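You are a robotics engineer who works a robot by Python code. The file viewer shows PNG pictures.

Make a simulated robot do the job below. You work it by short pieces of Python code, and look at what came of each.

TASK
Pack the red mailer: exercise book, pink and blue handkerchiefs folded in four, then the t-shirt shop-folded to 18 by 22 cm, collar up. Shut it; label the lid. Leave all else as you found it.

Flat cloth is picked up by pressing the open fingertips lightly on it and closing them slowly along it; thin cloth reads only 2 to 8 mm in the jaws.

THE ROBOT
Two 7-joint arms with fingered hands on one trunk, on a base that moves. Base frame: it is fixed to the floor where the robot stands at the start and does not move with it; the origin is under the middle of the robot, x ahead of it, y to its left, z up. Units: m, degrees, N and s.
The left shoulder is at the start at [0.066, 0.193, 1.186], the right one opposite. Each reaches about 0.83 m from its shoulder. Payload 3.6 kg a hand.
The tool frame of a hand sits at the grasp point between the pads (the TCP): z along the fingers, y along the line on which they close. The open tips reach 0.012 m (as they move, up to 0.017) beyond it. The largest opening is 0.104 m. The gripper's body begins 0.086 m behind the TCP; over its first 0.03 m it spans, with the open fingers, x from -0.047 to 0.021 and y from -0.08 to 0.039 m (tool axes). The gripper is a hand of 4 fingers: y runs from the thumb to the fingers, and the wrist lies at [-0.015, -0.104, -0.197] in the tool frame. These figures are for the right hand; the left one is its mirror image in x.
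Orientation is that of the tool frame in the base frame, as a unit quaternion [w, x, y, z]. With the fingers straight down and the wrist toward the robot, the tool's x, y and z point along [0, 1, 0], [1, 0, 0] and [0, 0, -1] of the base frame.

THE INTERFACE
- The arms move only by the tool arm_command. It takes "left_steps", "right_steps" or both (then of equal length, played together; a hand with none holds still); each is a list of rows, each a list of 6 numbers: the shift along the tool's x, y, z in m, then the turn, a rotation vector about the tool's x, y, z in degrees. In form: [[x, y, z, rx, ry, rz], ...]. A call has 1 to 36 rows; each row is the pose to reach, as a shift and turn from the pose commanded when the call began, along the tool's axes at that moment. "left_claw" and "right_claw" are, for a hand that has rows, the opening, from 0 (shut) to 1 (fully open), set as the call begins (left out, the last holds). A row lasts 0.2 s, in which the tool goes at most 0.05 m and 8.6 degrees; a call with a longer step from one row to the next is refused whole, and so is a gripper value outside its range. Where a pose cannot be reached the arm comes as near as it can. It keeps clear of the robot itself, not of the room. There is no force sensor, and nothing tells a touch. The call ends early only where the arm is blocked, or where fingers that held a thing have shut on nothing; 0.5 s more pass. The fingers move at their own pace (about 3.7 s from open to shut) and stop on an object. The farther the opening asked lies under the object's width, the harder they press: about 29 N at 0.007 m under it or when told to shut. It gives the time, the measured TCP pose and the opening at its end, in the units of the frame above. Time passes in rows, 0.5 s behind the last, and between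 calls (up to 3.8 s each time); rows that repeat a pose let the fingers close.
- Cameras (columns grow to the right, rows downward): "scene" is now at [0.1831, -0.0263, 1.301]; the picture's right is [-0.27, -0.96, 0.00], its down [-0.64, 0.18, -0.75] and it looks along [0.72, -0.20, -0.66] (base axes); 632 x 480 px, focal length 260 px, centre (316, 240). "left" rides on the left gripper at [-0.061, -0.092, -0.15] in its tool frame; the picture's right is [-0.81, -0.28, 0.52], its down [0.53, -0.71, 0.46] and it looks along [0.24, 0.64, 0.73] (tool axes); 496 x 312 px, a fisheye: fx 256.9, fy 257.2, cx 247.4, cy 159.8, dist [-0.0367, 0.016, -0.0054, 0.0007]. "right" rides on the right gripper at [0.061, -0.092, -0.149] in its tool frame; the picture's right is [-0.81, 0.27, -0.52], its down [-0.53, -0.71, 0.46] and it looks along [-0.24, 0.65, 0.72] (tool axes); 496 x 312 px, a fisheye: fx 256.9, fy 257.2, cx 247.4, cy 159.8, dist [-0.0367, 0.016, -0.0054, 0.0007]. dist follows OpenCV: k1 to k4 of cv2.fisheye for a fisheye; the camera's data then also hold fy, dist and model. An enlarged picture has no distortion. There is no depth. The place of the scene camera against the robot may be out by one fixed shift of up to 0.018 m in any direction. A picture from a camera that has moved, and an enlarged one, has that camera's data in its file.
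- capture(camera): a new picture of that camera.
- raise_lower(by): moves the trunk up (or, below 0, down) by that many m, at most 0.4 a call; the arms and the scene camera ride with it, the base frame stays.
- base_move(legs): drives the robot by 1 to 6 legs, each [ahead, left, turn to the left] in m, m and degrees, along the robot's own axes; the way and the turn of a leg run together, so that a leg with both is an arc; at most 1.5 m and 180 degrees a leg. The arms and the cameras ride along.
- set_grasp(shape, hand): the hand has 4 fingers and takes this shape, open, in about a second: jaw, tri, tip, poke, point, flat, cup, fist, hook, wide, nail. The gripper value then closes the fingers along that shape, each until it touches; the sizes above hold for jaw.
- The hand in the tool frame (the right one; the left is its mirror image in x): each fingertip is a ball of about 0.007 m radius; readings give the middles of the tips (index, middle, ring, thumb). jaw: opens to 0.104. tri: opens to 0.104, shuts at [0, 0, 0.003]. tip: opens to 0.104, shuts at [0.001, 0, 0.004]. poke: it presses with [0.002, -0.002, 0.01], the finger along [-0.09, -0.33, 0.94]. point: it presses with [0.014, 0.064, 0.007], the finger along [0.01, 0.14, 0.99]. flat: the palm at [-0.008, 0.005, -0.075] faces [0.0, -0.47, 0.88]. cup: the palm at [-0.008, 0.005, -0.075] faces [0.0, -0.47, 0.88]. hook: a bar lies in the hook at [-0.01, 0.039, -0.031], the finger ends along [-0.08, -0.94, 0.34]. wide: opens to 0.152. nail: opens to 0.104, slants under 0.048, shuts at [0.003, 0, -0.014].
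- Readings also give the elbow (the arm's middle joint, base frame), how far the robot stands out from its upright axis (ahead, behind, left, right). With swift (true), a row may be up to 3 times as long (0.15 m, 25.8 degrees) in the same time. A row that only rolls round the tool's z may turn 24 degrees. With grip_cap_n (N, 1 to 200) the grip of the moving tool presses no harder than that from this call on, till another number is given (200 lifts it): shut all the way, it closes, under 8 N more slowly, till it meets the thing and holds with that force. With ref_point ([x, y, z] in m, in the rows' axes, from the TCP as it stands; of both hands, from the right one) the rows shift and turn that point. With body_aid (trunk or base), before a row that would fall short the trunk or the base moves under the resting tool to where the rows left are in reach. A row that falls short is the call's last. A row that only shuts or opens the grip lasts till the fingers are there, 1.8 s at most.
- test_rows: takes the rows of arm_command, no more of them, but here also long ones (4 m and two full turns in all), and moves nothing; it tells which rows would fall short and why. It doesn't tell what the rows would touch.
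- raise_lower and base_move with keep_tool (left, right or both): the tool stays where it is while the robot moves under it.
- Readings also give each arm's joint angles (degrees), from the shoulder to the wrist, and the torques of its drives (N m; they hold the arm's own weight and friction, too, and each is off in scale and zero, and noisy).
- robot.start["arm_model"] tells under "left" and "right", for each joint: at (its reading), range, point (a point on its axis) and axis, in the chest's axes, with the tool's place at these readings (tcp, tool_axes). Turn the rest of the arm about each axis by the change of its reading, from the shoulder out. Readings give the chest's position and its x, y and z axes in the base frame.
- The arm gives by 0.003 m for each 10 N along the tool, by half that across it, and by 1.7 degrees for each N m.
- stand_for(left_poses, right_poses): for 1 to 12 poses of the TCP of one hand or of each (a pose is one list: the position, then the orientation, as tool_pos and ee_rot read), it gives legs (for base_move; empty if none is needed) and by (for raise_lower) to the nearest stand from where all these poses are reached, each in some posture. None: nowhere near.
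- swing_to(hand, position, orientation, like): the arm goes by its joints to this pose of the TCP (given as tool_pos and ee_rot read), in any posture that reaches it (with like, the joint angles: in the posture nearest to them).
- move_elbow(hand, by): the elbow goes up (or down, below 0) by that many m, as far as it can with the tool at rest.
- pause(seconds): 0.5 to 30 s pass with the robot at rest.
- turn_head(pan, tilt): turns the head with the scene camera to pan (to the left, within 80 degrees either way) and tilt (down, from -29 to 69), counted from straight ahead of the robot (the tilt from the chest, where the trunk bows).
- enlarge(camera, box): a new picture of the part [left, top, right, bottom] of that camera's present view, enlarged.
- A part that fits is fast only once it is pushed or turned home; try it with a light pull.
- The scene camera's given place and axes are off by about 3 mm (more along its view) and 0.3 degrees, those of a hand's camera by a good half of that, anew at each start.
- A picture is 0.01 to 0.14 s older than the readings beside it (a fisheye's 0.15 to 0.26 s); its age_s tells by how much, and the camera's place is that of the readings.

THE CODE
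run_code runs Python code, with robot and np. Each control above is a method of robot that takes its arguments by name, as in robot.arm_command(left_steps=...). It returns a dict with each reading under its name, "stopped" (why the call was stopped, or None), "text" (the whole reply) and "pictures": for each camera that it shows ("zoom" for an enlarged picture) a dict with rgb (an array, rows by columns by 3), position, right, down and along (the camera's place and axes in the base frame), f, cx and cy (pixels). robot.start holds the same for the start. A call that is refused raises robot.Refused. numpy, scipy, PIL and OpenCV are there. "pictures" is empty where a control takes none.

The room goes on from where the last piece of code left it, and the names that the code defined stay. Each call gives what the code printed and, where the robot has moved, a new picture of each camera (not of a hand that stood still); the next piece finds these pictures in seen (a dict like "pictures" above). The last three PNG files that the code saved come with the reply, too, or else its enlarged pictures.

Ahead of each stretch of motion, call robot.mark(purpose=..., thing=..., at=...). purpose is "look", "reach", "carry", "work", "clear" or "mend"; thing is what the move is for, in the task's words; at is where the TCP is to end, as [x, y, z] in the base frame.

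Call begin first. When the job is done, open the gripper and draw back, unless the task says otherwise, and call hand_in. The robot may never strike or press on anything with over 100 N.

Request:
begin()

```text
The code runs in /workdir/runs/start0.
time_s: 0.0
left_tool_pos: [0.4814, -0.0571, 1.0345]
left_ee_rot: [-0.001, 0.707, 0.708, 0.001]
left_width: 0.1037
left_shape: jaw
left_fingertips: [[-0.0057, 0.0584, 0.0038], [0.0109, 0.0594, 0.0038], [0.028, 0.0601, -0.0005], [0.0004, -0.0587, 0.0021]]
left_joint angles: [112.2, 13.9, -77.1, 110.0, -127.9, 103.5, -93.2]
left_joint torques: [14.9, -0.27, 6.8, -0.19, -0.6, -0.16, -0.01]
left_elbow: [0.376, 0.24, 1.169]
right_tool_pos: [0.3693, -0.4058, 1.0304]
right_ee_rot: [0.0, 0.707, 0.707, 0.0]
right_width: 0.1037
right_shape: jaw
right_fingertips: [[0.0067, 0.0582, 0.0028], [-0.0106, 0.0596, 0.0043], [-0.0283, 0.0586, 0.0003], [0.0003, -0.0589, 0.0015]]
right_joint angles: [31.0, 146.7, -41.3, 130.5, 6.5, 4.2, 122.5]
right_joint torques: [4.99, 9.25, 3.21, -3.38, 0.12, -0.36, -0.03]
right_elbow: [0.069, -0.38, 1.437]
trunk travel left (down, up): [-0.419, 0.118]
robot x, y, heading: [-0.0028, 0.0013, -0.1]
stands out: [0.56, 0.26, 0.3, 0.5]
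chest position: [0.0486, 0.0, 1.1952]
chest axes: [[0.8939, 0.0, -0.4482], [0.0, 1.0, 0.0], [0.4482, 0.0, 0.8939]]
head pan, tilt: [-15.6, 41.4]
at 0 s; pictures: scene, right, left
```

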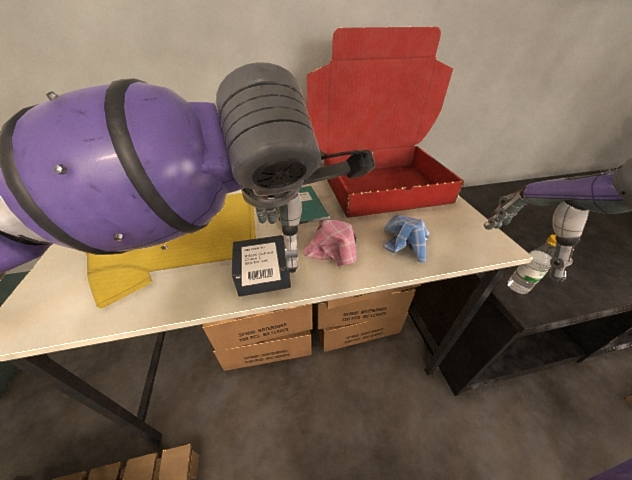

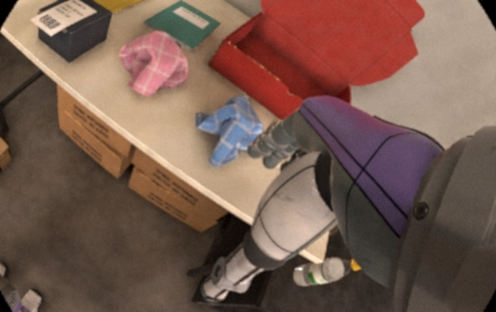

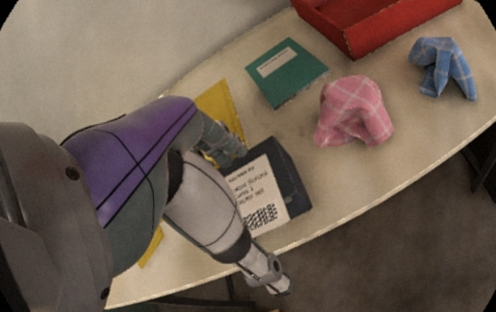

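```python
import json, inspect
print(robot.start.keys())
print(robot.start['text'])
for k,v in robot.start['pictures'].items():
    print(k, {a:(b if a!='rgb' else b.shape) for a,b in v.items()})
print(robot.start['arm_model'])
print([m for m in dir(robot) if not m.startswith('_')])
r=robot.enlarge(camera='scene', box=[290,10,490,230])
print(r['text'])
print({a:(b if a!='rgb' else b.shape) for a,b in r['pictures']['zoom'].items()})
r=robot.enlarge(camera='scene', box=[220,170,460,310])
r=robot.enlarge(camera='scene', box=[40,170,320,340])
```

```text
dict_keys(['stopped', 'text', 'time_s', 'left_tool_pos', 'left_ee_rot', 'left_width', 'left_shape', 'left_fingertips', 'left_joint angles', 'left_joint torques', 'left_elbow', 'right_tool_pos', 'right_ee_rot', 'right_width', 'right_shape', 'right_fingertips', 'right_joint angles', 'right_joint torques', 'right_elbow', 'trunk travel left (down, up)', 'robot x, y, heading', 'stands out', 'chest position', 'chest axes', 'head pan, tilt', 'pictures', 'arm_model'])
time_s: 0.0
left_tool_pos: [0.4814, -0.0571, 1.0345]
left_ee_rot: [-0.001, 0.707, 0.708, 0.001]
left_width: 0.1037
left_shape: jaw
left_fingertips: [[-0.0057, 0.0584, 0.0038], [0.0109, 0.0594, 0.0038], [0.028, 0.0601, -0.0005], [0.0004, -0.0587, 0.0021]]
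left_joint angles: [112.2, 13.9, -77.1, 110.0, -127.9, 103.5, -93.2]
left_joint torques: [14.9, -0.27, 6.8, -0.19, -0.6, -0.16, -0.01]
left_elbow: [0.376, 0.24, 1.169]
right_tool_pos: [0.3693, -0.4058, 1.0304]
right_ee_rot: [0.0, 0.707, 0.707, 0.0]
right_width: 0.1037
right_shape: jaw
right_fingertips: [[0.0067, 0.0582, 0.0028], [-0.0106, 0.0596, 0.0043], [-0.0283, 0.0586, 0.0003], [0.0003, -0.0589, 0.0015]]
right_joint angles: [31.0, 146.7, -41.3, 130.5, 6.5, 4.2, 122.5]
right_joint torques: [4.99, 9.25, 3.21, -3.38, 0.12, -0.36, -0.03]
right_elbow: [0.069, -0.38, 1.437]
trunk travel left (down, up): [-0.419, 0.118]
robot x, y, heading: [-0.0028, 0.0013, -0.1]
stands out: [0.56, 0.26, 0.3, 0.5]
chest position: [0.0486, 0.0, 1.1952]
chest axes: [[0.8939, 0.0, -0.4482], [0.0, 1.0, 0.0], [0.4482, 0.0, 0.8939]]
head pan, tilt: [-15.6, 41.4]
scene {'position': array([ 0.1831, -0.0263,  1.301 ]), 'right': array([-0.2696, -0.963 ,  0.    ]), 'down': array([-0.6365,  0.1782, -0.7504]), 'along': array([ 0.7226, -0.2023, -0.661 ]), 'f': 259.6, 'cx': 316.0, 'cy': 240.0, 'age_s': 0.022, 'rgb': (480, 632, 3)}
right {'position': array([ 0.2773, -0.3441,  1.1797]), 'right': array([ 0.2729, -0.8105,  0.5183]), 'down': array([-0.7132, -0.532 , -0.4564]), 'along': array([ 0.6456, -0.2451, -0.7232]), 'f': 256.9, 'cx': 247.4, 'cy': 159.8, 'fy': 257.2, 'dist': array([-0.0367,  0.016 , -0.0054,  0.0007]), 'model': 'fisheye', 'age_s': 0.178, 'rgb': (312, 496, 3)}
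left {'position': array([ 0.3899, -0.1184,  1.1843]), 'right': array([-0.2753, -0.81  , -0.5179]), 'down': array([-0.7132,  0.5332, -0.455 ]), 'along': array([ 0.6446,  0.2441, -0.7244]), 'f': 256.9, 'cx': 247.4, 'cy': 159.8, 'fy': 257.2, 'dist': array([-0.0367,  0.016 , -0.0054,  0.0007]), 'model': 'fisheye', 'age_s': 0.196, 'rgb': (312, 496, 3)}
{'left': {'at': [112.23, 13.93, -77.07, 110.05, -127.94, 103.5, -93.21], 'range': [[-66.0, 170.0], [-23.0, 147.0], [-147.0, 147.0], [2.0, 144.0], [-164.0, 164.0], [-115.0, 115.0], [-172.0, 172.0]], 'point': [[0.02, 0.1246, 0.0], [0.02, 0.1926, 0.0], [0.1041, 0.2151, 0.0344], [0.3042, 0.2401, 0.1232], [0.3132, 0.1478, 0.1502], [0.2772, -0.0424, 0.18], [0.3265, -0.0424, 0.1556]], 'axis': [[0.0, -1.0, 0.0], [-0.3784, 0.0, 0.9257], [-0.8984, -0.2407, -0.3673], [0.4186, -0.2172, -0.8818], [0.1835, 0.9712, -0.1521], [0.4441, 0.0561, 0.8942], [-0.8956, -0.0015, 0.4449]], 'slides': [False, False, False, False, False, False, False], 'tcp': [0.4589, -0.0571, 0.0504], 'tool_axes': [[-0.0015, 1.0, 0.0005], [0.8943, 0.0011, 0.4475], [0.4475, 0.0011, -0.8943]]}, 'right': {'at': [30.98, 146.67, -41.27, 130.46, 6.46, 4.24, 122.48], 'range': [[-66.0, 170.0], [-23.0, 147.0], [-147.0, 147.0], [2.0, 144.0], [-164.0, 164.0], [-115.0, 115.0], [-172.0, 172.0]], 'point': [[0.02, -0.1246, 0.0], [0.02, -0.1926, 0.0], [-0.0203, -0.244, 0.067], [-0.09, -0.3801, 0.2257], [0.0002, -0.4085, 0.2056], [0.1787, -0.4208, 0.1259], [0.228, -0.4208, 0.1015]], 'axis': [[0.0, -1.0, 0.0], [-0.8573, 0.0, -0.5148], [-0.4301, -0.5494, 0.7163], [0.3529, 0.6281, 0.6936], [0.9113, -0.0627, -0.4069], [0.3745, 0.5368, 0.7561], [0.8962, -0.0004, -0.4436]], 'slides': [False, False, False, False, False, False, False], 'tcp': [0.3605, -0.4059, -0.0035], 'tool_axes': [[0.0004, 1.0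, 0.0], [0.8937, -0.0004, 0.4488], [0.4488, -0.0002, -0.8937]]}}
['Refused', 'start']
2.18 times; it has an f, cx and cy of its own
{'position': array([ 0.1831, -0.0263,  1.301 ]), 'right': array([-0.2696, -0.963 ,  0.    ]), 'down': array([-0.6365,  0.1782, -0.7504]), 'along': array([ 0.7226, -0.2023, -0.661 ]), 'f': 566.3, 'cx': 154.5, 'cy': 501.8, 'age_s': 0.022, 'rgb': (480, 632, 3)}
at 0 s; pictures: 002_zoom.png, 003_zoom.png, 004_zoom.png
```

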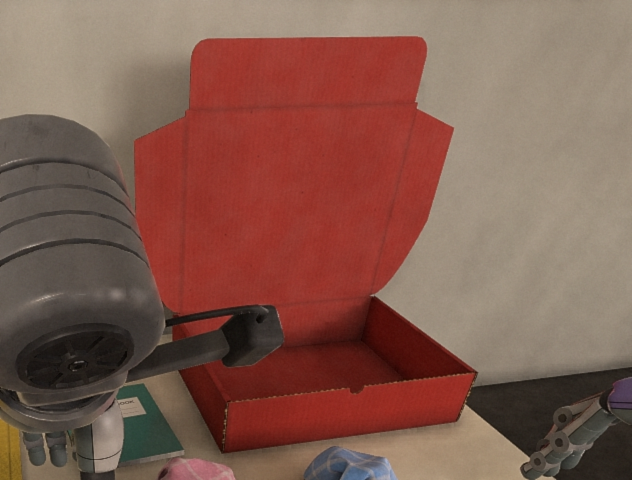

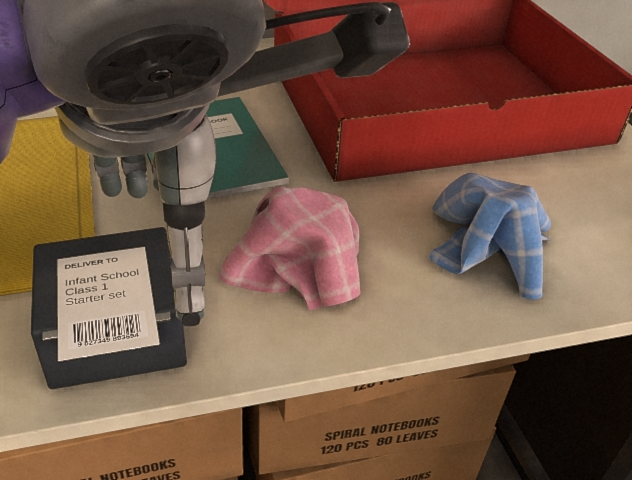

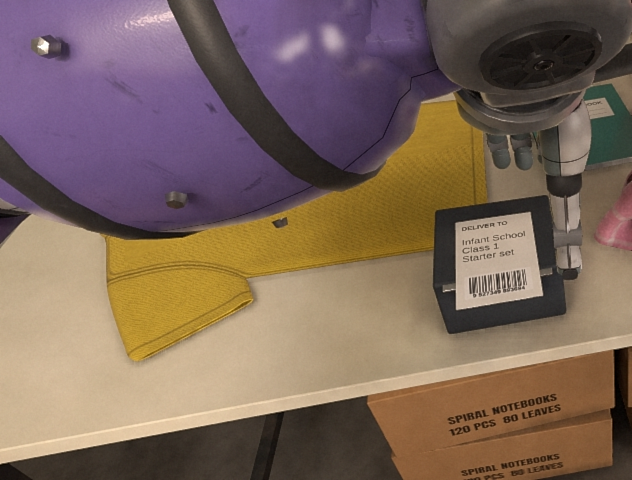

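```python
import cv2, os
from PIL import Image, ImageDraw
from scipy.spatial.transform import Rotation as Rot, Slerp
np.set_printoptions(precision=4, suppress=True, linewidth=160)
def ray(p,u,v):
    if p.get('model')=='fisheye':
        K=np.array([[p['f'],0,p['cx']],[0,p['fy'],p['cy']],[0,0,1]])
        xy=cv2.fisheye.undistortPoints(np.array([[[u,v]]],float),K,np.array(p['dist'],float))[0,0]
    else:
        xy=[(u-p['cx'])/p['f'],(v-p['cy'])/p.get('fy',p['f'])]
    d=xy[0]*p['right']+xy[1]*p['down']+p['along']
    return np.array(p['position']),d/np.linalg.norm(d)
def onz(p,u,v,z):
    o,d=ray(p,u,v); return o+d*(z-o[2])/d[2]
def proj(p,X):
    X=np.atleast_2d(np.array(X,float))-p['position']
    c=np.stack([X@p['right'],X@p['down'],X@p['along']],1)
    if p.get('model')=='fisheye':
        r=np.hypot(c[:,0],c[:,1]); th=np.arctan2(r,c[:,2]); k=p['dist']
        td=th*(1+k[0]*th**2+k[1]*th**4+k[2]*th**6+k[3]*th**8)
        s=td/np.maximum(r,1e-9)
        return np.stack([p['f']*c[:,0]*s+p['cx'],p['fy']*c[:,1]*s+p['cy']],1)
    return np.stack([p['f']*c[:,0]/c[:,2]+p['cx'],p.get('fy',p['f'])*c[:,1]/c[:,2]+p['cy']],1)
def tri(*obs):
    A=np.zeros((3,3));b=np.zeros(3);rs=[]
    for p,u,v in obs:
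        o,d=ray(p,u,v);M=np.eye(3)-np.outer(d,d);A+=M;b+=M@o;rs.append((o,d))
    X=np.linalg.solve(A,b)
    return X,[round(float(np.linalg.norm(np.cross(X-o,d))),4) for o,d in rs]
def ortho(p,z,x0,x1,y0,y1,res=0.001,grid=0.05,name=None):
    xs=np.arange(x1,x0,-res);ys=np.arange(y1,y0,-res)
    XX,YY=np.meshgrid(xs,ys,indexing='ij')
    uv=proj(p,np.stack([XX.ravel(),YY.ravel(),np.full(XX.size,z)],1)).reshape(XX.shape+(2,)).astype(np.float32)
    im=cv2.remap(np.ascontiguousarray(p['rgb']),uv[...,0],uv[...,1],cv2.INTER_CUBIC)
    if grid:
        ov=im.copy()
        for x in np.arange(np.ceil(x0/grid)*grid,x1,grid):
            r=int(round((x1-x)/res));cv2.line(ov,(0,r),(im.shape[1],r),(0,255,255),1)
        for y in np.arange(np.ceil(y0/grid)*grid,y1,grid):
            c=int(round((y1-y)/res));cv2.line(ov,(c,0),(c,im.shape[0]),(0,255,255),1)
        im=cv2.addWeighted(im,0.7,ov,0.3,0)
        for x in np.arange(np.ceil(x0/grid)*grid,x1,grid):
            r=int(round((x1-x)/res));cv2.putText(im,'%.2f'%x,(2,r-2),0,0.4,(255,255,255),1)
        for y in np.arange(np.ceil(y0/grid)*grid,y1,grid):
            c=int(round((y1-y)/res));cv2.putText(im,'%.2f'%y,(c+2,12),0,0.4,(255,255,255),1)
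    if name: Image.fromarray(im).save(name)
    return im
def zoom(cam,box):
    return robot.enlarge(camera=cam,box=[int(b) for b in box])['pictures']['zoom']
def save(p,name,s=1):
    im=p['rgb'] if isinstance(p,dict) else p
    if s!=1: im=cv2.resize(np.ascontiguousarray(im),None,fx=s,fy=s,interpolation=cv2.INTER_CUBIC)
    Image.fromarray(im).save(name)
S0=robot.start['pictures']
zl1=zoom('left',[230,0,400,130]); zr1=zoom('right',[120,0,300,130]); zs1=zoom('scene',[280,150,400,240])
print({a:(b if a!='rgb' else b.shape) for a,b in zl1.items()})
```

```text
{'position': array([ 0.3899, -0.1184,  1.1843]), 'right': array([-0.2753, -0.81  , -0.5179]), 'down': array([-0.7132,  0.5332, -0.455 ]), 'along': array([ 0.6446,  0.2441, -0.7244]), 'f': 543.9, 'cx': 43.1, 'cy': 516.3, 'age_s': 0.196, 'rgb': (496, 496, 3)}
at 0 s; pictures: 005_zoom.png, 006_zoom.png, 007_zoom.png
```

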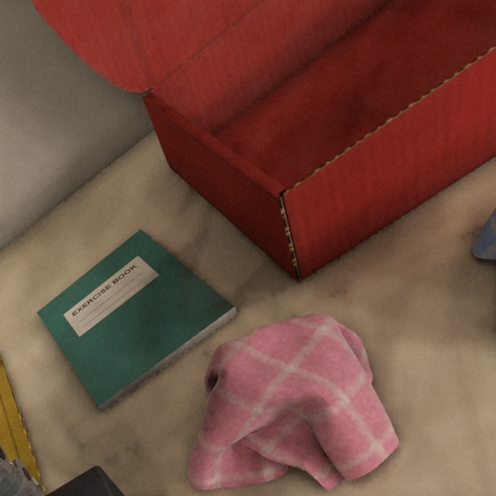

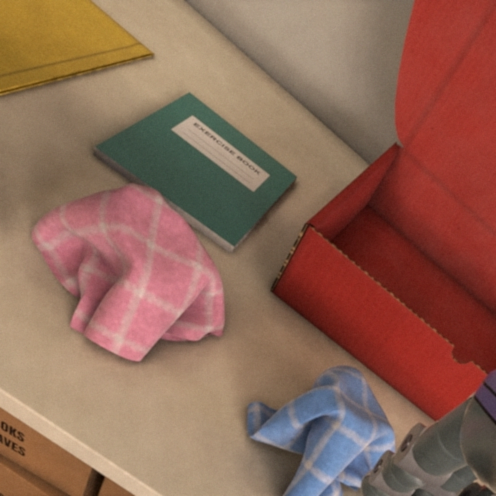

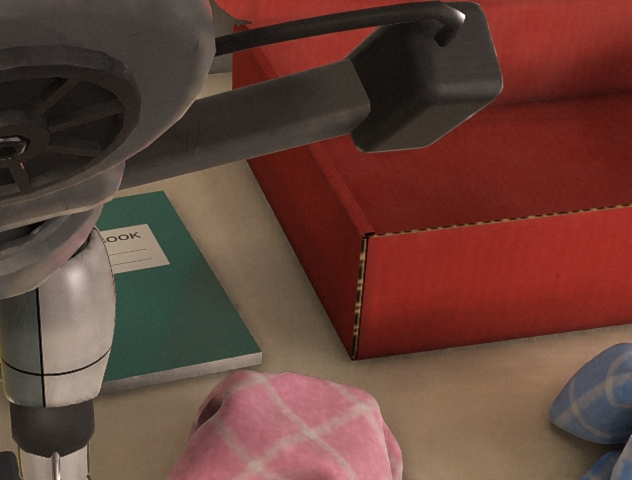

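```python
pts={'box FL bottom':[(zl1,299,281),(zr1,273,291),(zs1,354,359)],
'box FL top':[(zl1,281,193),(zr1,307,224),(zs1,364,234)],
'box BL top':[(zl1,144,94),(zr1,398,143),(zs1,235,25)],
'book FR top':[(zl1,235,306),(zr1,234,246),(zs1,262,352)],
'book BR top':[(zl1,142,230),(zr1,297,178),(zs1,162,191)],
'book BL top':[(zl1,37,313),(zr1,190,93)],
'book FL top':[(zl1,99,406),(zr1,94,147)],
'book FR bot':[(zl1,237,314),(zr1,232,253),(zs1,262,364)],
}
for k,o in pts.items():
    X,e=tri(*o[:2]); s=''
    if len(o)>2:
        oo,d=ray(*o[2]); v=X-oo; s=v-d*(v@d)
    print(k,X,e,s)
```

```text
box FL bottom [ 0.7775 -0.2915  0.8223] [0.0007, 0.0007] [-0.0011  0.0014 -0.0022]
box FL top [ 0.7722 -0.2906  0.9089] [0.0008, 0.0008] [-0.0022 -0.001  -0.0027]
box BL top [ 1.0698 -0.3082  0.9082] [0.0007, 0.0007] [ 0.001  -0.0009  0.0029]
book FR top [ 0.7853 -0.2375  0.8332] [0.0001, 0.0001] [-0.0009  0.001  -0.0017]
book BR top [ 0.9833 -0.231   0.8311] [0.0009, 0.0009] [-0.0007 -0.     -0.0012]
book BL top [ 0.9795 -0.0839  0.8316] [0.0009, 0.0009] 
book FL top [ 0.7783 -0.0913  0.8338] [0.0006, 0.0006] 
book FR bot [ 0.7878 -0.2376  0.8226] [0.0007, 0.0007] [-0.0008  0.002  -0.0018]
at 0 s; pictures: none, as the robot has not moved
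```

```python
ZT=0.822
ortho(S0['scene'],ZT,0.35,1.25,-0.85,0.75,res=0.0013,grid=0.1,name='o1.png');
ortho(S0['right'],ZT,0.35,1.25,-0.85,0.75,res=0.0013,grid=0.1,name='o2.png');
```

```text
at 0 s; pictures: o1.png, o2.png
```

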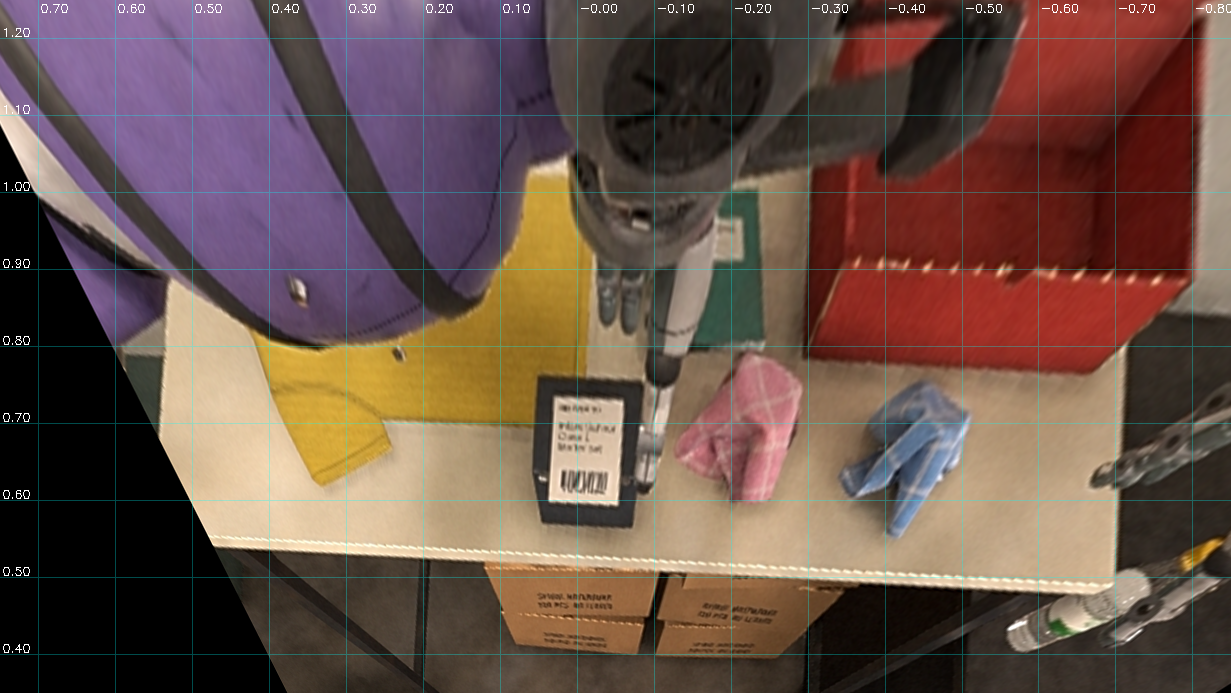

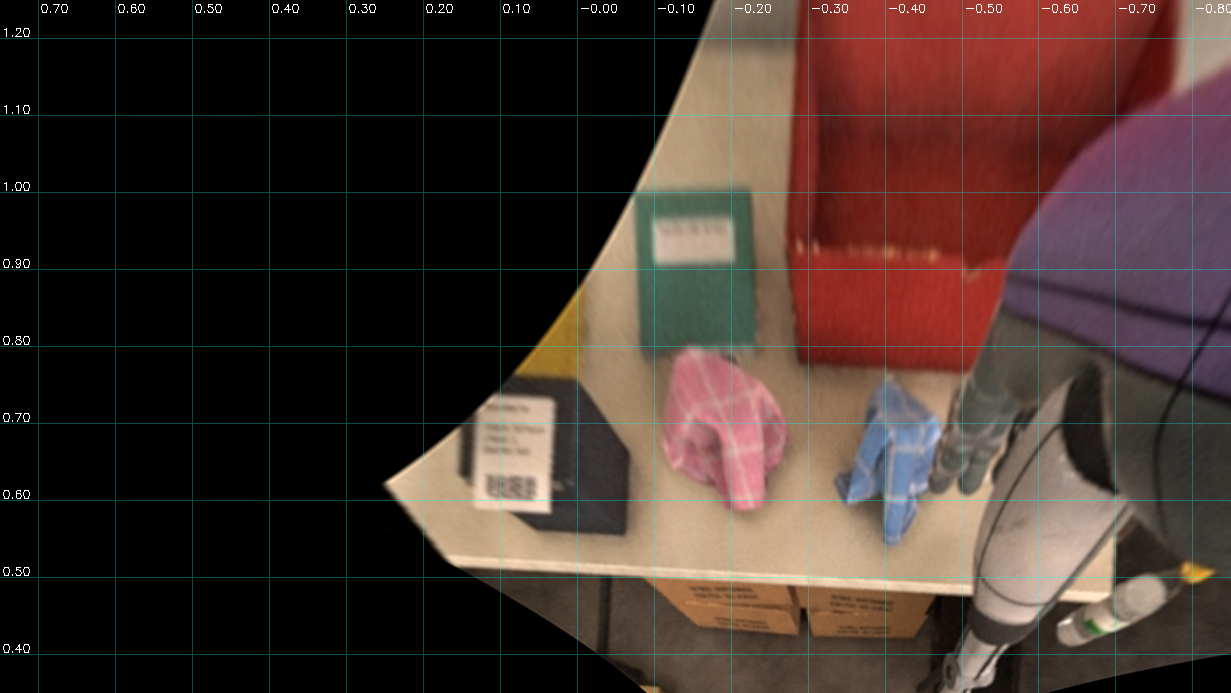

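```python
zs2=zoom('scene',[295,200,440,280]); zl2=zoom('left',[300,20,490,160]); zr2=zoom('right',[20,0,130,80])
```

```text
at 0 s; pictures: 008_zoom.png, 009_zoom.png, 010_zoom.png
```

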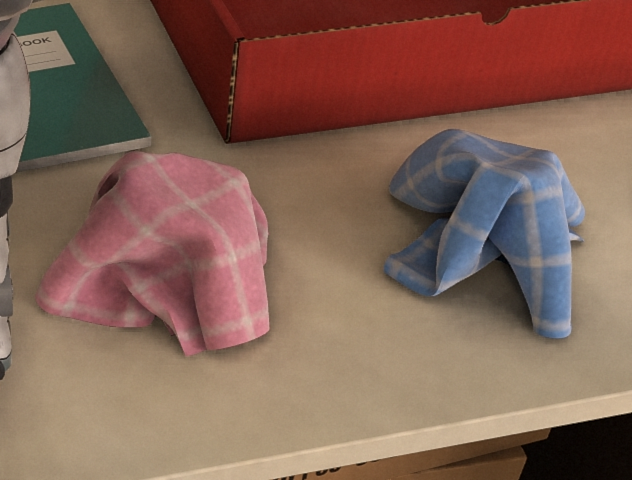

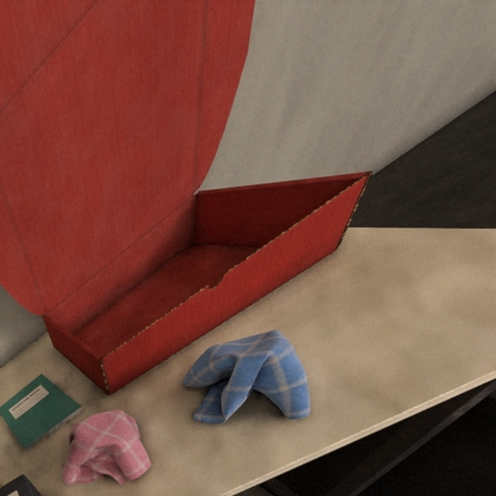

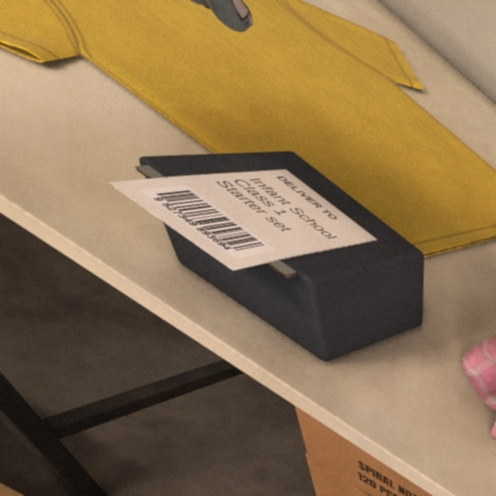

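```python
zs3=zoom('scene',[215,225,315,305]); zl3=zoom('left',[205,125,325,245]); zs4=zoom('scene',[400,130,560,290])
```

```text
at 0 s; pictures: 011_zoom.png, 012_zoom.png, 013_zoom.png
```

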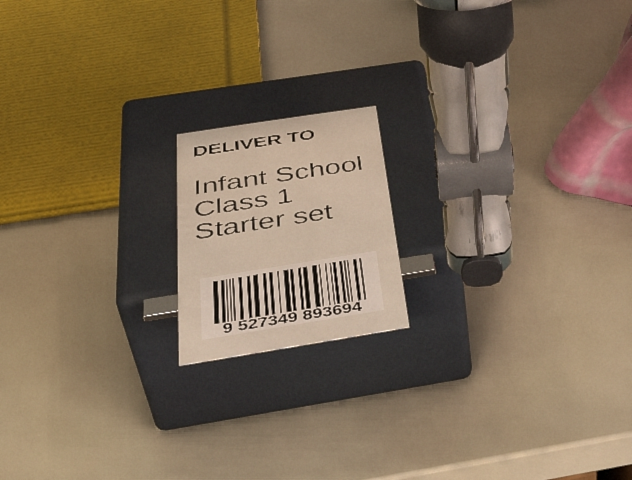

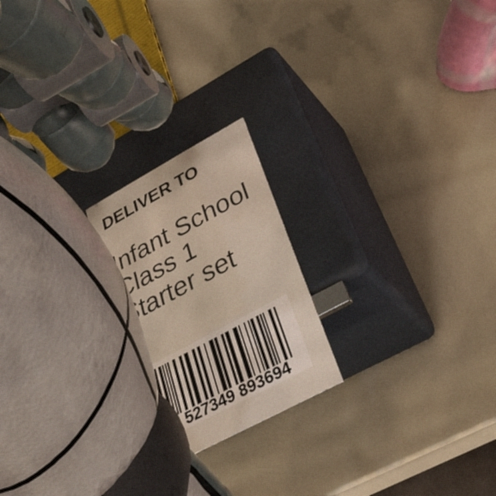

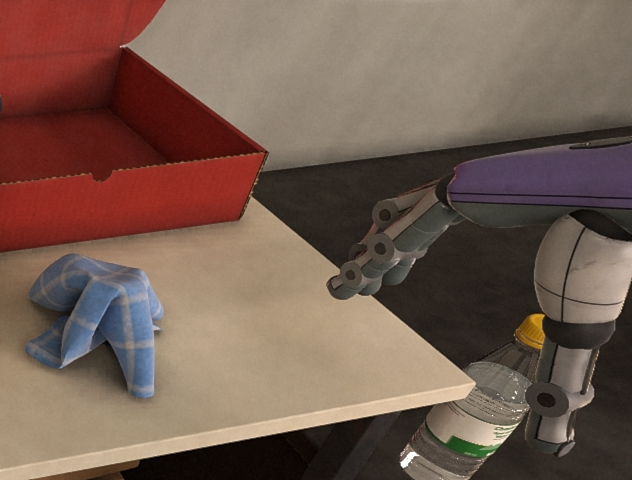

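```python
pts.update({'label BR':[(zl3,243.5,117.5),(zr2,377.5,239.5),(zs3,376,106)],
'label FR':[(zl3,343.5,381),(zr2,232.5,271),(zs3,409,328)],
'label BL':[(zl3,86,209),(zr2,291,168),(zs3,177,133)],
})
A=np.zeros((3,3));b=np.zeros(3)
for k,o in pts.items():
    X,e=tri(*o[:2]); s=''
    if len(o)>2:
        oo,d=ray(*o[2]); v=X-oo; s=v-d*(v@d); M=np.eye(3)-np.outer(d,d);A+=M;b+=M@v
    print(k,X,e,s)
print('shift',np.linalg.solve(A,b))
print(tri((zr2,110,182),(zs3,179,365)))
print(tri((zl2,372,171),(zs4,269,152)),tri((zl2,339,247),(zs4,240,220)),tri((zl2,194,193),(zs4,122,46)))
```

```text
box FL bottom [ 0.7775 -0.2915  0.8223] [0.0007, 0.0007] [-0.0011  0.0014 -0.0022]
box FL top [ 0.7722 -0.2906  0.9089] [0.0008, 0.0008] [-0.0022 -0.001  -0.0027]
box BL top [ 1.0698 -0.3082  0.9082] [0.0007, 0.0007] [ 0.001  -0.0009  0.0029]
book FR top [ 0.7853 -0.2375  0.8332] [0.0001, 0.0001] [-0.0009  0.001  -0.0017]
book BR top [ 0.9833 -0.231   0.8311] [0.0009, 0.0009] [-0.0007 -0.     -0.0012]
book BL top [ 0.9795 -0.0839  0.8316] [0.0009, 0.0009] 
book FL top [ 0.7783 -0.0913  0.8338] [0.0006, 0.0006] 
book FR bot [ 0.7878 -0.2376  0.8226] [0.0007, 0.0007] [-0.0008  0.002  -0.0018]
label BR [ 0.6321 -0.0527  0.9002] [0.0003, 0.0003] [-0.0024  0.0024 -0.0029]
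label FR [ 0.5198 -0.0455  0.8978] [0.0015, 0.0015] [-0.0043  0.0032 -0.0038]
label BL [0.6366 0.0207 0.9026] [0.0011, 0.0011] [-0.0016  0.0017 -0.0017]
shift [-0.0093  0.0031  0.0042]
(array([0.5224, 0.025 , 0.9048]), [0.0028, 0.0028])
(array([ 0.7434, -0.6492,  0.9156]), [0.0011, 0.0011]) (array([ 0.7374, -0.6415,  0.8411]), [0.0002, 0.0002]) (array([ 1.039 , -0.6649,  0.9123]), [0.0005, 0.0005])
at 0 s; pictures: none, as the robot has not moved
```

```python
from scipy.optimize import least_squares
AM=robot.start['arm_model']
ST=dict(robot.start)
def q2R(q): return Rot.from_quat([q[1],q[2],q[3],q[0]]).as_matrix()
def R2q(R):
    q=Rot.from_matrix(R).as_quat(); return [float(q[3]),float(q[0]),float(q[1]),float(q[2])]
R0=np.array([[0,1,0],[1,0,0],[0,0,-1.]]).T
def Rz(a): return Rot.from_euler('z',a,degrees=True).as_matrix()
def ori(yaw=0,pitch=0,roll=0):
    # yaw: heading of tool y; pitch>0: fingers tip toward +tool y (forward); roll about tool y
    return Rz(yaw)@R0@Rot.from_euler('x',-pitch,degrees=True).as_matrix()@Rot.from_euler('y',roll,degrees=True).as_matrix()
def fk(h,q,chest=None):
    m=AM[h];R=np.eye(3);t=np.zeros(3);P=[]
    for i in range(7):
        a=np.array(m['axis'][i]);a=a/np.linalg.norm(a);p=np.array(m['point'][i])
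        P.append(R@p+t)
        Ri=Rot.from_rotvec(a*np.radians(q[i]-m['at'][i])).as_matrix()
        t=R@(p-Ri@p)+t;R=R@Ri
    cp,cR=chest if chest is not None else (np.array(ST['chest position']),np.array(ST['chest axes']).T)
    return cp+cR@(R@np.array(m['tcp'])+t), cR@R@np.array(m['tool_axes']).T, np.array([cp+cR@p for p in P])
def ik(h,p,R,q0,chest=None,w=0.002):
    rg=np.array(AM[h]['range']);q0=np.clip(np.array(q0,float),rg[:,0]+.1,rg[:,1]-.1)
    def f(q):
        pp,RR,_=fk(h,q,chest)
        return np.r_[(pp-p)*100,Rot.from_matrix(RR@R.T).as_rotvec()*20,w*(q-q0)]
    s=least_squares(f,q0,bounds=(rg[:,0],rg[:,1]))
    pp,RR,P=fk(h,s.x,chest)
    return s.x,np.linalg.norm(pp-p),np.degrees(np.linalg.norm(Rot.from_matrix(RR@R.T).as_rotvec())),P
for h in('left','right'): print(fk(h,ST[h+'_joint angles']))
SH=np.array([-0.009,0.003,0.004])
def fix(p):
    p=dict(p);p['position']=np.array(p['position'])+SH;return p
s=fix(S0['scene'])
print('carton',onz(s,222,371,0),onz(s,312,354,0),onz(s,325,351,0),onz(s,401,332,0),'leg',onz(s,160,445,0),onz(s,430,374,0),'bench',onz(s,457,395,0),onz(s,632,350,0),'pallet',onz(s,190,445,0.1),onz(s,60,478,0.1))
Rb=ori(88)
print(robot.stand_for(right_poses=[[0.88,-0.16,0.83]+R2q(Rb),[0.92,-0.42,0.835]+R2q(Rb),[0.9,-0.3,0.96]+R2q(Rb)]))
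```

```text
(array([ 0.4813, -0.0572,  1.0341]), array([[-0.0014,  1.    , -0.0023],
       [ 1.    ,  0.0014,  0.0015],
       [ 0.0016, -0.0023, -1.    ]]), array([[ 0.0665,  0.1246,  1.1862],
       [ 0.0665,  0.1926,  1.1862],
       [ 0.1571,  0.2151,  1.1792],
       [ 0.3758,  0.2399,  1.1688],
       [ 0.3959,  0.1476,  1.1888],
       [ 0.3772, -0.0426,  1.2315],
       [ 0.4103, -0.0426,  1.1876]]))
(array([ 0.3691, -0.4059,  1.0305]), array([[ 0.0017,  1.    ,  0.0007],
       [ 1.    , -0.0017, -0.0001],
       [-0.    ,  0.0007, -1.    ]]), array([[ 0.0665, -0.1246,  1.1862],
       [ 0.0665, -0.1926,  1.1862],
       [ 0.0605, -0.244 ,  1.2642],
       [ 0.0692, -0.38  ,  1.4374],
       [ 0.1408, -0.4084,  1.379 ],
       [ 0.2646, -0.4207,  1.2277],
       [ 0.2977, -0.4208,  1.1838]]))
carton [0.8005 0.2733 0.    ] [ 0.7633 -0.1672  0.    ] [ 0.7604 -0.2353 -0.    ] [ 0.7496 -0.6631 -0.    ] leg [0.5718 0.515  0.    ] [ 0.5172 -0.687   0.    ] bench [ 0.4049 -0.7516  0.    ] [ 0.3404 -1.7549  0.    ] pallet [0.5113 0.3668 0.1   ] [0.5358 0.7902 0.1   ]
{'stopped': None, 'text': 'legs: [[0.45, -0.15, 0.0]]\nby: 0.0', 'legs': [[0.45, -0.15, 0.0]], 'by': 0.0, 'pictures': {}}
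at 0 s; pictures: scene
```

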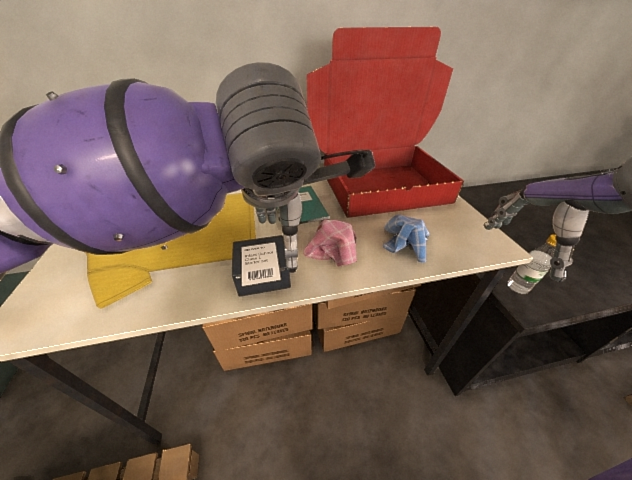

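```python
za=zoom('right',[0,120,200,312]); zb=zoom('left',[300,150,496,312]); zc=zoom('scene',[0,330,260,480])
print(ray(S0['right'],15,295))
```

```text
(array([ 0.2773, -0.3441,  1.1797]), array([-0.217 ,  0.2654, -0.9394]))
at 0 s; pictures: 016_zoom.png, 017_zoom.png, 018_zoom.png
```

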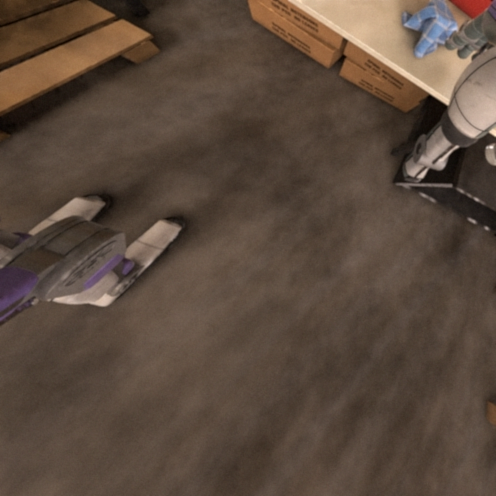

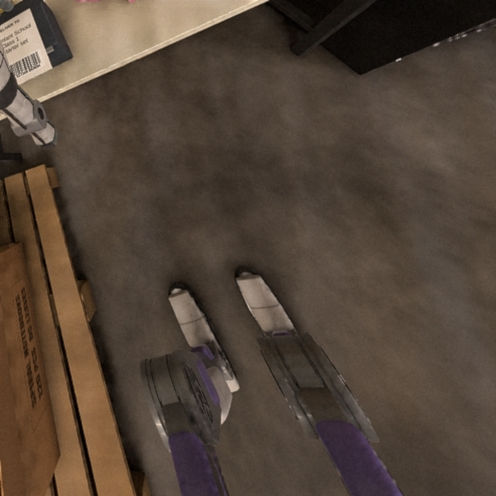

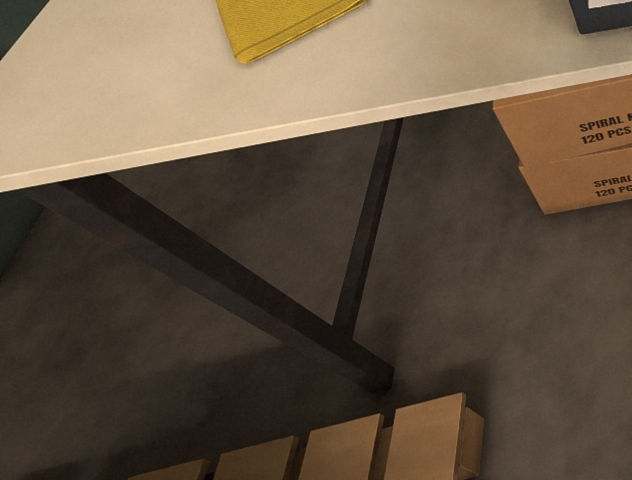

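```python
print('toeL',tri((za,108,202),(zb,177,286)),'toeR',tri((za,183,222),(zb,243,269)))
print('kneeR',tri((za,122,238),(zb,280,338)))
print('pallet corner',tri((za,152,37),(zb,45,165),(fix(zc),465,394)))
ortho(zb,0.144,-0.6,0.8,-0.6,0.8,res=0.002,grid=0.1,name='o1.png');
zd=zoom('left',[150,200,400,312]); 
print(zb['position'],zb['along'])
```

```text
toeL (array([ 0.0649,  0.1145, -0.0937]), [0.0001, 0.0001]) toeR (array([ 0.0724, -0.102 , -0.0734]), [0.0001, 0.0001])
kneeR (array([ 0.0804, -0.0976,  0.2997]), [0.0062, 0.0062])
pallet corner (array([0.5112, 0.3616, 0.1034]), [0.0009, 0.0014, 0.0011])
[ 0.3899 -0.1184  1.1843] [ 0.6446  0.2441 -0.7244]
at 0 s; pictures: o1.png
```

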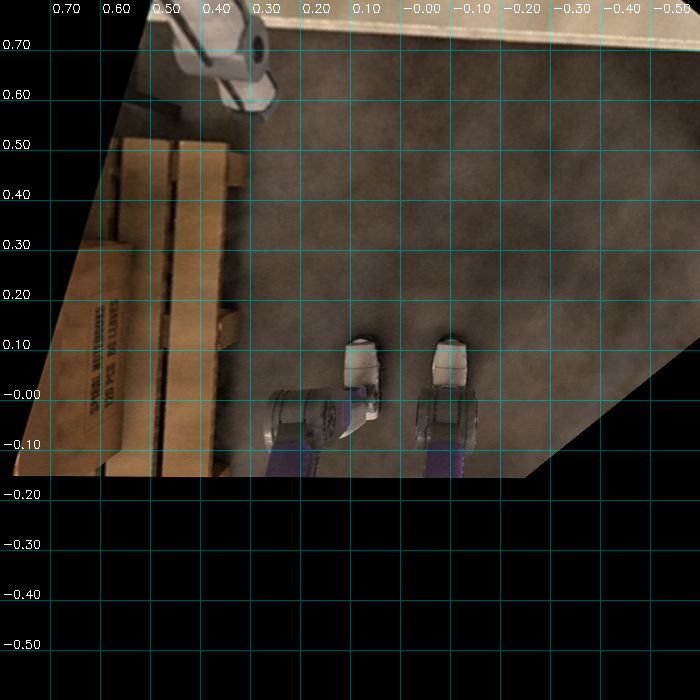

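```python
CMD={}
def upd(r,reset=()):
    for k,v in r.items():
        if k not in('pictures','text'): ST[k]=v
    for h in reset: CMD[h]=meas(h)
    if r.get('stopped'): print('STOPPED:',r['stopped'])
    return r
def meas(h): return np.array(ST[h+'_tool_pos'],float),q2R(ST[h+'_ee_rot'])
def show(*hs):
    for h in hs or('left','right'):
        p,R=meas(h);c=CMD.get(h,(p,R))
        print(h,'pos',p,'err',p-c[0],'rot err %.1f'%np.degrees(Rot.from_matrix(R@c[1].T).magnitude()),'w',ST[h+'_width'],'q',ST[h+'_joint angles'],'elb',ST[h+'_elbow'])
    print('t',ST['time_s'],'base',ST['robot x, y, heading'],'chest',ST['chest position'])
def tips(h):
    p,R=meas(h); return p+np.array(ST[h+'_fingertips'])@R.T
robot.mark(purpose='reach',thing='exercise book',at=[0.83,-0.365,1.034])
r=upd(robot.base_move(legs=[[0.35,-0.31,0]]),('left','right'))
r=upd(robot.set_grasp(shape='wide',hand='left'))
print(r['text'])
```

```text
time_s: 4.3
left_tool_pos: [0.8173, -0.3805, 1.0345]
left_ee_rot: [-0.001, 0.715, 0.699, 0.001]
left_width: 0.1508
left_shape: wide
left_fingertips: [[-0.0064, 0.0824, -0.0135], [0.0121, 0.082, -0.0126], [0.0277, 0.0825, -0.0151], [-0.0003, -0.0833, -0.0141]]
left_joint angles: [112.2, 13.9, -77.1, 110.1, -127.9, 103.5, -93.2]
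left_joint torques: [15.04, -0.13, 6.81, -0.12, -0.65, -0.18, 0.03]
left_elbow: [0.719, -0.081, 1.169]
right_tool_pos: [0.6968, -0.7265, 1.0305]
right_ee_rot: [0.0, 0.716, 0.698, 0.0]
right_width: 0.1037
right_shape: jaw
right_fingertips: [[0.0067, 0.0582, 0.0028], [-0.0106, 0.0596, 0.0043], [-0.0283, 0.0586, 0.0003], [0.0003, -0.0589, 0.0015]]
right_joint angles: [31.0, 146.7, -41.3, 130.5, 6.5, 4.2, 122.5]
right_joint torques: [4.56, 8.96, 3.2, -3.33, 0.11, -0.34, -0.02]
right_elbow: [0.398, -0.694, 1.437]
trunk travel left (down, up): [-0.419, 0.117]
robot x, y, heading: [0.3383, -0.3076, -1.4]
stands out: [0.58, 0.26, 0.3, 0.5]
chest position: [0.3859, -0.313, 1.1952]
chest axes: [[0.8937, -0.0215, -0.4482], [0.024, 0.9997, 0.0], [0.448, -0.0108, 0.894]]
head pan, tilt: [-15.6, 41.4]
at 4 s; pictures: scene, right, left
```

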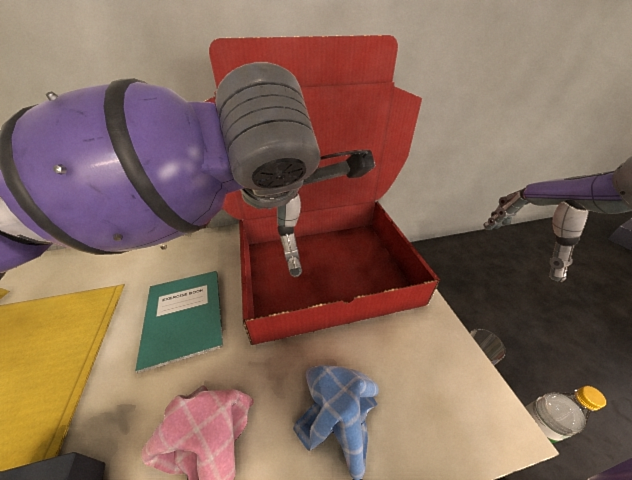

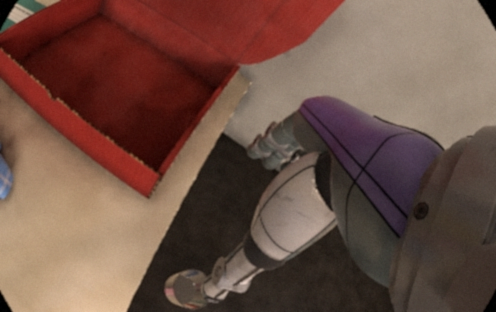

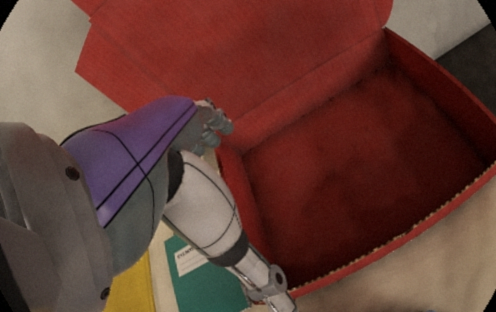

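```python
S1=dict(seen)
zs5=zoom('scene',[115,260,275,380]); zs6=zoom('scene',[225,190,450,350]); zr5=zoom('right',[0,0,260,210])
```

```text
at 4 s; pictures: 023_zoom.png, 024_zoom.png, 025_zoom.png
```

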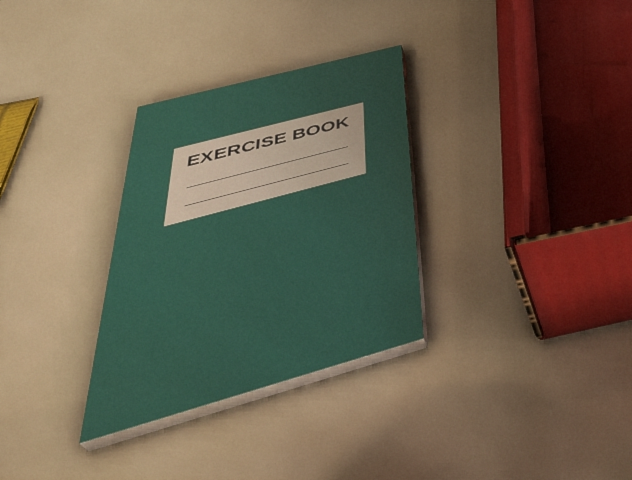

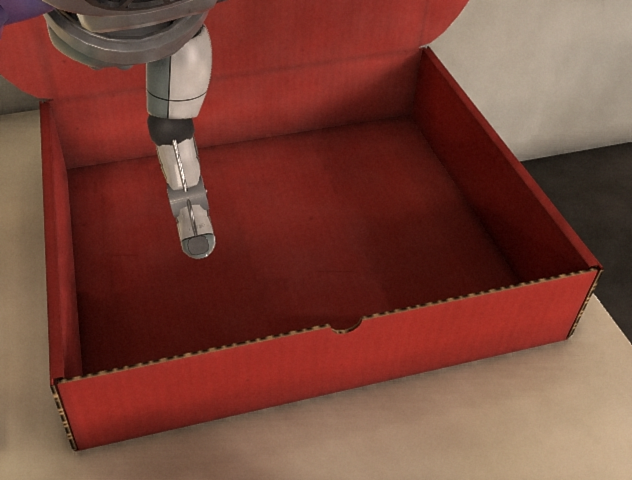

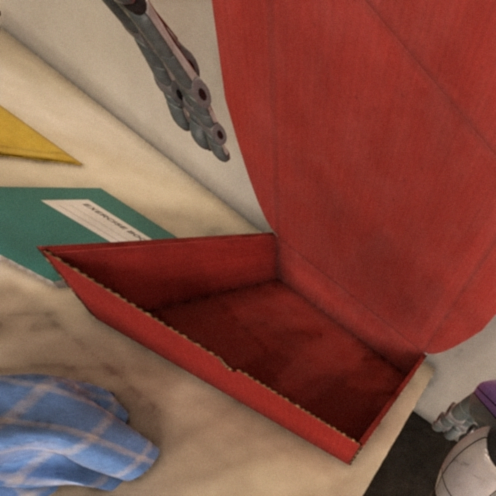

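```python
OBS={'box FL bottom':[(zl1,299,281,'l'),(zr1,273,291,'r'),(zs1,354,359,'s'),(zs5,541,339,'s'),(zs6,77,451,'s')],
'box FL top':[(zl1,281,193,'l'),(zr1,307,224,'r'),(zs1,364,234,'s'),(zs5,507,246,'s'),(zs6,52,385,'s'),(zr5,38,248,'r')],
'box BL top':[(zl1,144,94,'l'),(zr1,398,143,'r'),(zs1,235,25,'s'),(zs6,40,101,'s'),(zr5,273,233,'r')],
'box FR top':[(zl2,372,171,'l'),(zs4,269,152,'s'),(zs6,602,268,'s'),(zr5,362,444,'r')],
'box BR top':[(zl2,196,191,'l'),(zs4,126,46,'s'),(zs6,429,46,'s'),(zr5,427,354,'r')],
'box FR bottom':[(zs4,240,220,'s'),(zs6,569,340,'s'),(zr5,351,464,'r')],
'book FR top':[(zl1,235,306,'l'),(zr1,234,246,'r'),(zs1,262,352,'s'),(zs5,425,338,'s')],
'book BR top':[(zl1,142,230,'l'),(zr1,297,178,'r'),(zs1,162,191,'s'),(zs5,401,45,'s')],
'book BL top':[(zl1,37,313,'l'),(zr1,190,93,'r'),(zs5,137,106,'s'),(zr5,100,188,'r')],
'book FL top':[(zl1,99,406,'l'),(zr1,94,147,'r'),(zs5,80,443,'s')],
'book FR bot':[(zl1,237,314,'l'),(zr1,232,253,'r'),(zs1,262,364,'s'),(zs5,426,348,'s')],
'label BR':[(zl3,243.5,117.5,'l'),(zr2,377.5,239.5,'r'),(zs3,376,106,'s')],
'label FR':[(zl3,343.5,381,'l'),(zr2,232.5,271,'r'),(zs3,409,328,'s')],
'label BL':[(zl3,86,209,'l'),(zr2,291,168,'r'),(zs3,177,133,'s')],
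'label FL':[(zr2,110,182,'r'),(zs3,179,365,'s')],
'hem far':[(zr1,155,57,'r'),(zs5,39,98,'s'),(zr5,81,164,'r')],
}
def corr(p,c,x):
    # x: shift(3), rot in camera axes(3) for s; small shift+rot for l, r
    i={'s':0,'l':6,'r':12}[c];p=dict(p)
    C=np.stack([p['right'],p['down'],p['along']],1)
    p['position']=np.array(p['position'])+(x[i:i+3] if c=='s' else C@x[i:i+3])
    C=C@Rot.from_rotvec(x[i+3:i+6]).as_matrix()
    p['right'],p['down'],p['along']=C.T
    return p
def bundle(OBS,known={}):
    keys=list(OBS);X0=np.array([tri(*[o[:3] for o in OBS[k]])[0] for k in keys])
    sig=np.r_[[0.01]*3,[0.004]*3,[0.0015]*3,[0.0025]*3,[0.0015]*3,[0.0025]*3]
    def f(x):
        out=[x[:18]/sig]
        for j,k in enumerate(keys):
            X=x[18+3*j:21+3*j]
            for p,u,v,c in OBS[k]: out.append((proj(corr(p,c,x),X)[0]-[u,v])/1.2)
            if k in known: out.append((X-known[k])/0.001)
        return np.concatenate(out)
    s=least_squares(f,np.r_[np.zeros(18),X0.ravel()],loss='soft_l1',x_scale=0.01)
    print('rms',np.sqrt(np.mean(s.fun**2)));print(s.x[:18].reshape(3,6))
    return s.x[:18],{k:s.x[18+3*j:21+3*j] for j,k in enumerate(keys)}
CAL,PT=bundle(OBS)
for k in PT: print(k,PT[k])
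b=np.array([PT['book '+k+' top'] for k in('FL','FR','BR','BL')])
print(b.mean(0),[np.linalg.norm(b[i]-b[i-1]) for i in range(4)],np.degrees(np.arctan2(*(b[3]+b[2]-b[0]-b[1])[1::-1])))
```

```text
rms 0.6603361780156406
[[-0.0111  0.0043  0.001   0.0041 -0.0002 -0.0004]
 [-0.0004  0.0004 -0.0009  0.0003  0.0003 -0.0005]
 [ 0.0002 -0.0001  0.0016 -0.0004  0.0006 -0.0004]]
box FL bottom [ 0.7763 -0.2919  0.8227]
box FL top [ 0.7749 -0.291   0.9079]
box BL top [ 1.0699 -0.3071  0.9066]
box FR top [ 0.755  -0.6666  0.9075]
box BR top [ 1.0511 -0.6837  0.9064]
box FR bottom [ 0.7556 -0.6682  0.8221]
book FR top [ 0.7895 -0.2389  0.8293]
book BR top [ 0.9898 -0.2311  0.8279]
book BL top [ 0.9818 -0.0843  0.8309]
book FL top [ 0.7841 -0.0909  0.8292]
book FR bot [ 0.7883 -0.2382  0.8218]
label BR [ 0.635  -0.0518  0.8972]
label FR [ 0.5216 -0.0452  0.8959]
label BL [0.6401 0.024  0.8972]
label FL [0.5256 0.0304 0.8968]
hem far [ 1.0102 -0.0254  0.826 ]
[ 0.8863 -0.1613  0.8293] [np.float64(0.19778662664922203), np.float64(0.148088458127478), np.float64(0.20046521973983292), np.float64(0.1469957762427933)] 2.0728758600706683
at 4 s; pictures: none, as the robot has not moved
```

```python
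def fix(p,c='s'): return corr(p,c,CAL)
def plan(W,v=0.04,w=7.0,smooth=2.0):
    hs=list(W);n=len(W[hs[0]])
    P={h:[CMD[h][0]]+[np.array(x[0],float) for x in W[h]] for h in hs}
    Q={h:[CMD[h][1]]+[x[1] for x in W[h]] for h in hs}
    vs=np.broadcast_to(v,(n,));T=[0.]
    for i in range(n):
        c=max(max(np.linalg.norm(P[h][i+1]-P[h][i])/vs[i],np.degrees(Rot.from_matrix(Q[h][i].T@Q[h][i+1]).magnitude())/w) for h in hs)
        T.append(T[-1]+max(c,1e-3))
    T=np.array(T);N=max(1,int(np.ceil(T[-1]+smooth-1e-6)));T=T*(N-smooth)/T[-1] if N>smooth else T
    out={}
    for h in hs:
        sl=Slerp(T,Rot.from_matrix(np.array(Q[h])));A=np.array(P[h]);o=[]
        for k in range(1,N+1):
            ts=np.clip(np.linspace(k-smooth,k,15),0,T[-1]) if k<N else np.array([T[-1]])
            o.append((np.array([np.interp(ts,T,A[:,j]).mean() for j in range(3)]),sl(ts).mean().as_matrix()))
        out[h]=o
    return out
def rows(h,o):
    pc,Rc=CMD[h]
    return [[float(a) for a in np.r_[Rc.T@(p-pc),np.degrees(Rot.from_matrix(Rc.T@R).as_rotvec())]] for p,R in o]
def play(out,lc=None,rc=None,**kw):
    N=len(next(iter(out.values())))
    for a in range(0,N,36):
        args={h+'_steps':rows(h,out[h][a:a+36]) for h in out}
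        if lc is not None and 'left' in out: args['left_claw']=float(lc)
        if rc is not None and 'right' in out: args['right_claw']=float(rc)
        r=upd(robot.arm_command(**args,**kw))
        if r.get('stopped'):
            for h in out: CMD[h]=meas(h)
            print(r['text'][:400]); return r
        for h in out: CMD[h]=out[h][a:a+36][-1]
    return r
def mkW(L,R):
    W={}
    if L is not None: W['left']=L
    if R is not None: W['right']=R
    return W
def test(L=None,R=None,v=0.04,w=7.0,smooth=2.0):
    out=plan(mkW(L,R),v,w,smooth);N=len(next(iter(out.values())))
    idx=list(range(N)) if N<=36 else list(np.linspace(0,N-1,36).round().astype(int))
    r=robot.test_rows(**{h+'_steps':rows(h,[out[h][i] for i in idx]) for h in out})
    print(N,'rows:',r['text']); return r
def mv(L=None,R=None,lc=None,rc=None,v=0.04,w=7.0,smooth=2.0,**kw):
    return play(plan(mkW(L,R),v,w,smooth),lc,rc,**kw)
def grip(lc=None,rc=None,n=1,**kw):
    out={}
    if lc is not None: out['left']=[CMD['left']]*n
    if rc is not None: out['right']=[CMD['right']]*n
    return play(out,lc,rc,**kw)
BK=np.array([0.8863,-0.1613]);Rbk=ori(-87.9)
pk=np.r_[BK,0.816]-Rbk@np.array([0.006,-0.0005,0])
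print(pk)
r=test(L=[(pk+[0,0,0.13],Rbk),(pk+[0,0,0.045],Rbk),(pk,Rbk),(pk+[0,0,0.13],Rbk),([0.90,-0.42,0.95],ori(-93)),([0.90,-0.42,0.82],ori(-93))])
print(r.keys())
```

```text
[ 0.8803 -0.162   0.816 ]
31 rows: left hand would fall short: row 9, 10, 11, 12, 13, 14, 15, 16, 17, 18, 19, 20, 21, 22, 23, 24, 25, 26, 27, 28, 29, 30, 31 (row 9: joint 7 at its end (1 is at the shoulder); short by 0.005 m and 2.0 degrees; another posture of the arm reaches the last pose; with body_aid the robot looks for a place from which the rows are in reach)
left fingertips at the last pose, as now bent (base frame): [[0.89, -0.502, 0.833], [0.907, -0.503, 0.831], [0.924, -0.504, 0.834], [0.904, -0.337, 0.834]]
dict_keys(['stopped', 'text', 'left hand would fall short', 'left fingertips at the last pose, as now bent (base frame)', 'pictures'])
at 4 s; pictures: scene
```

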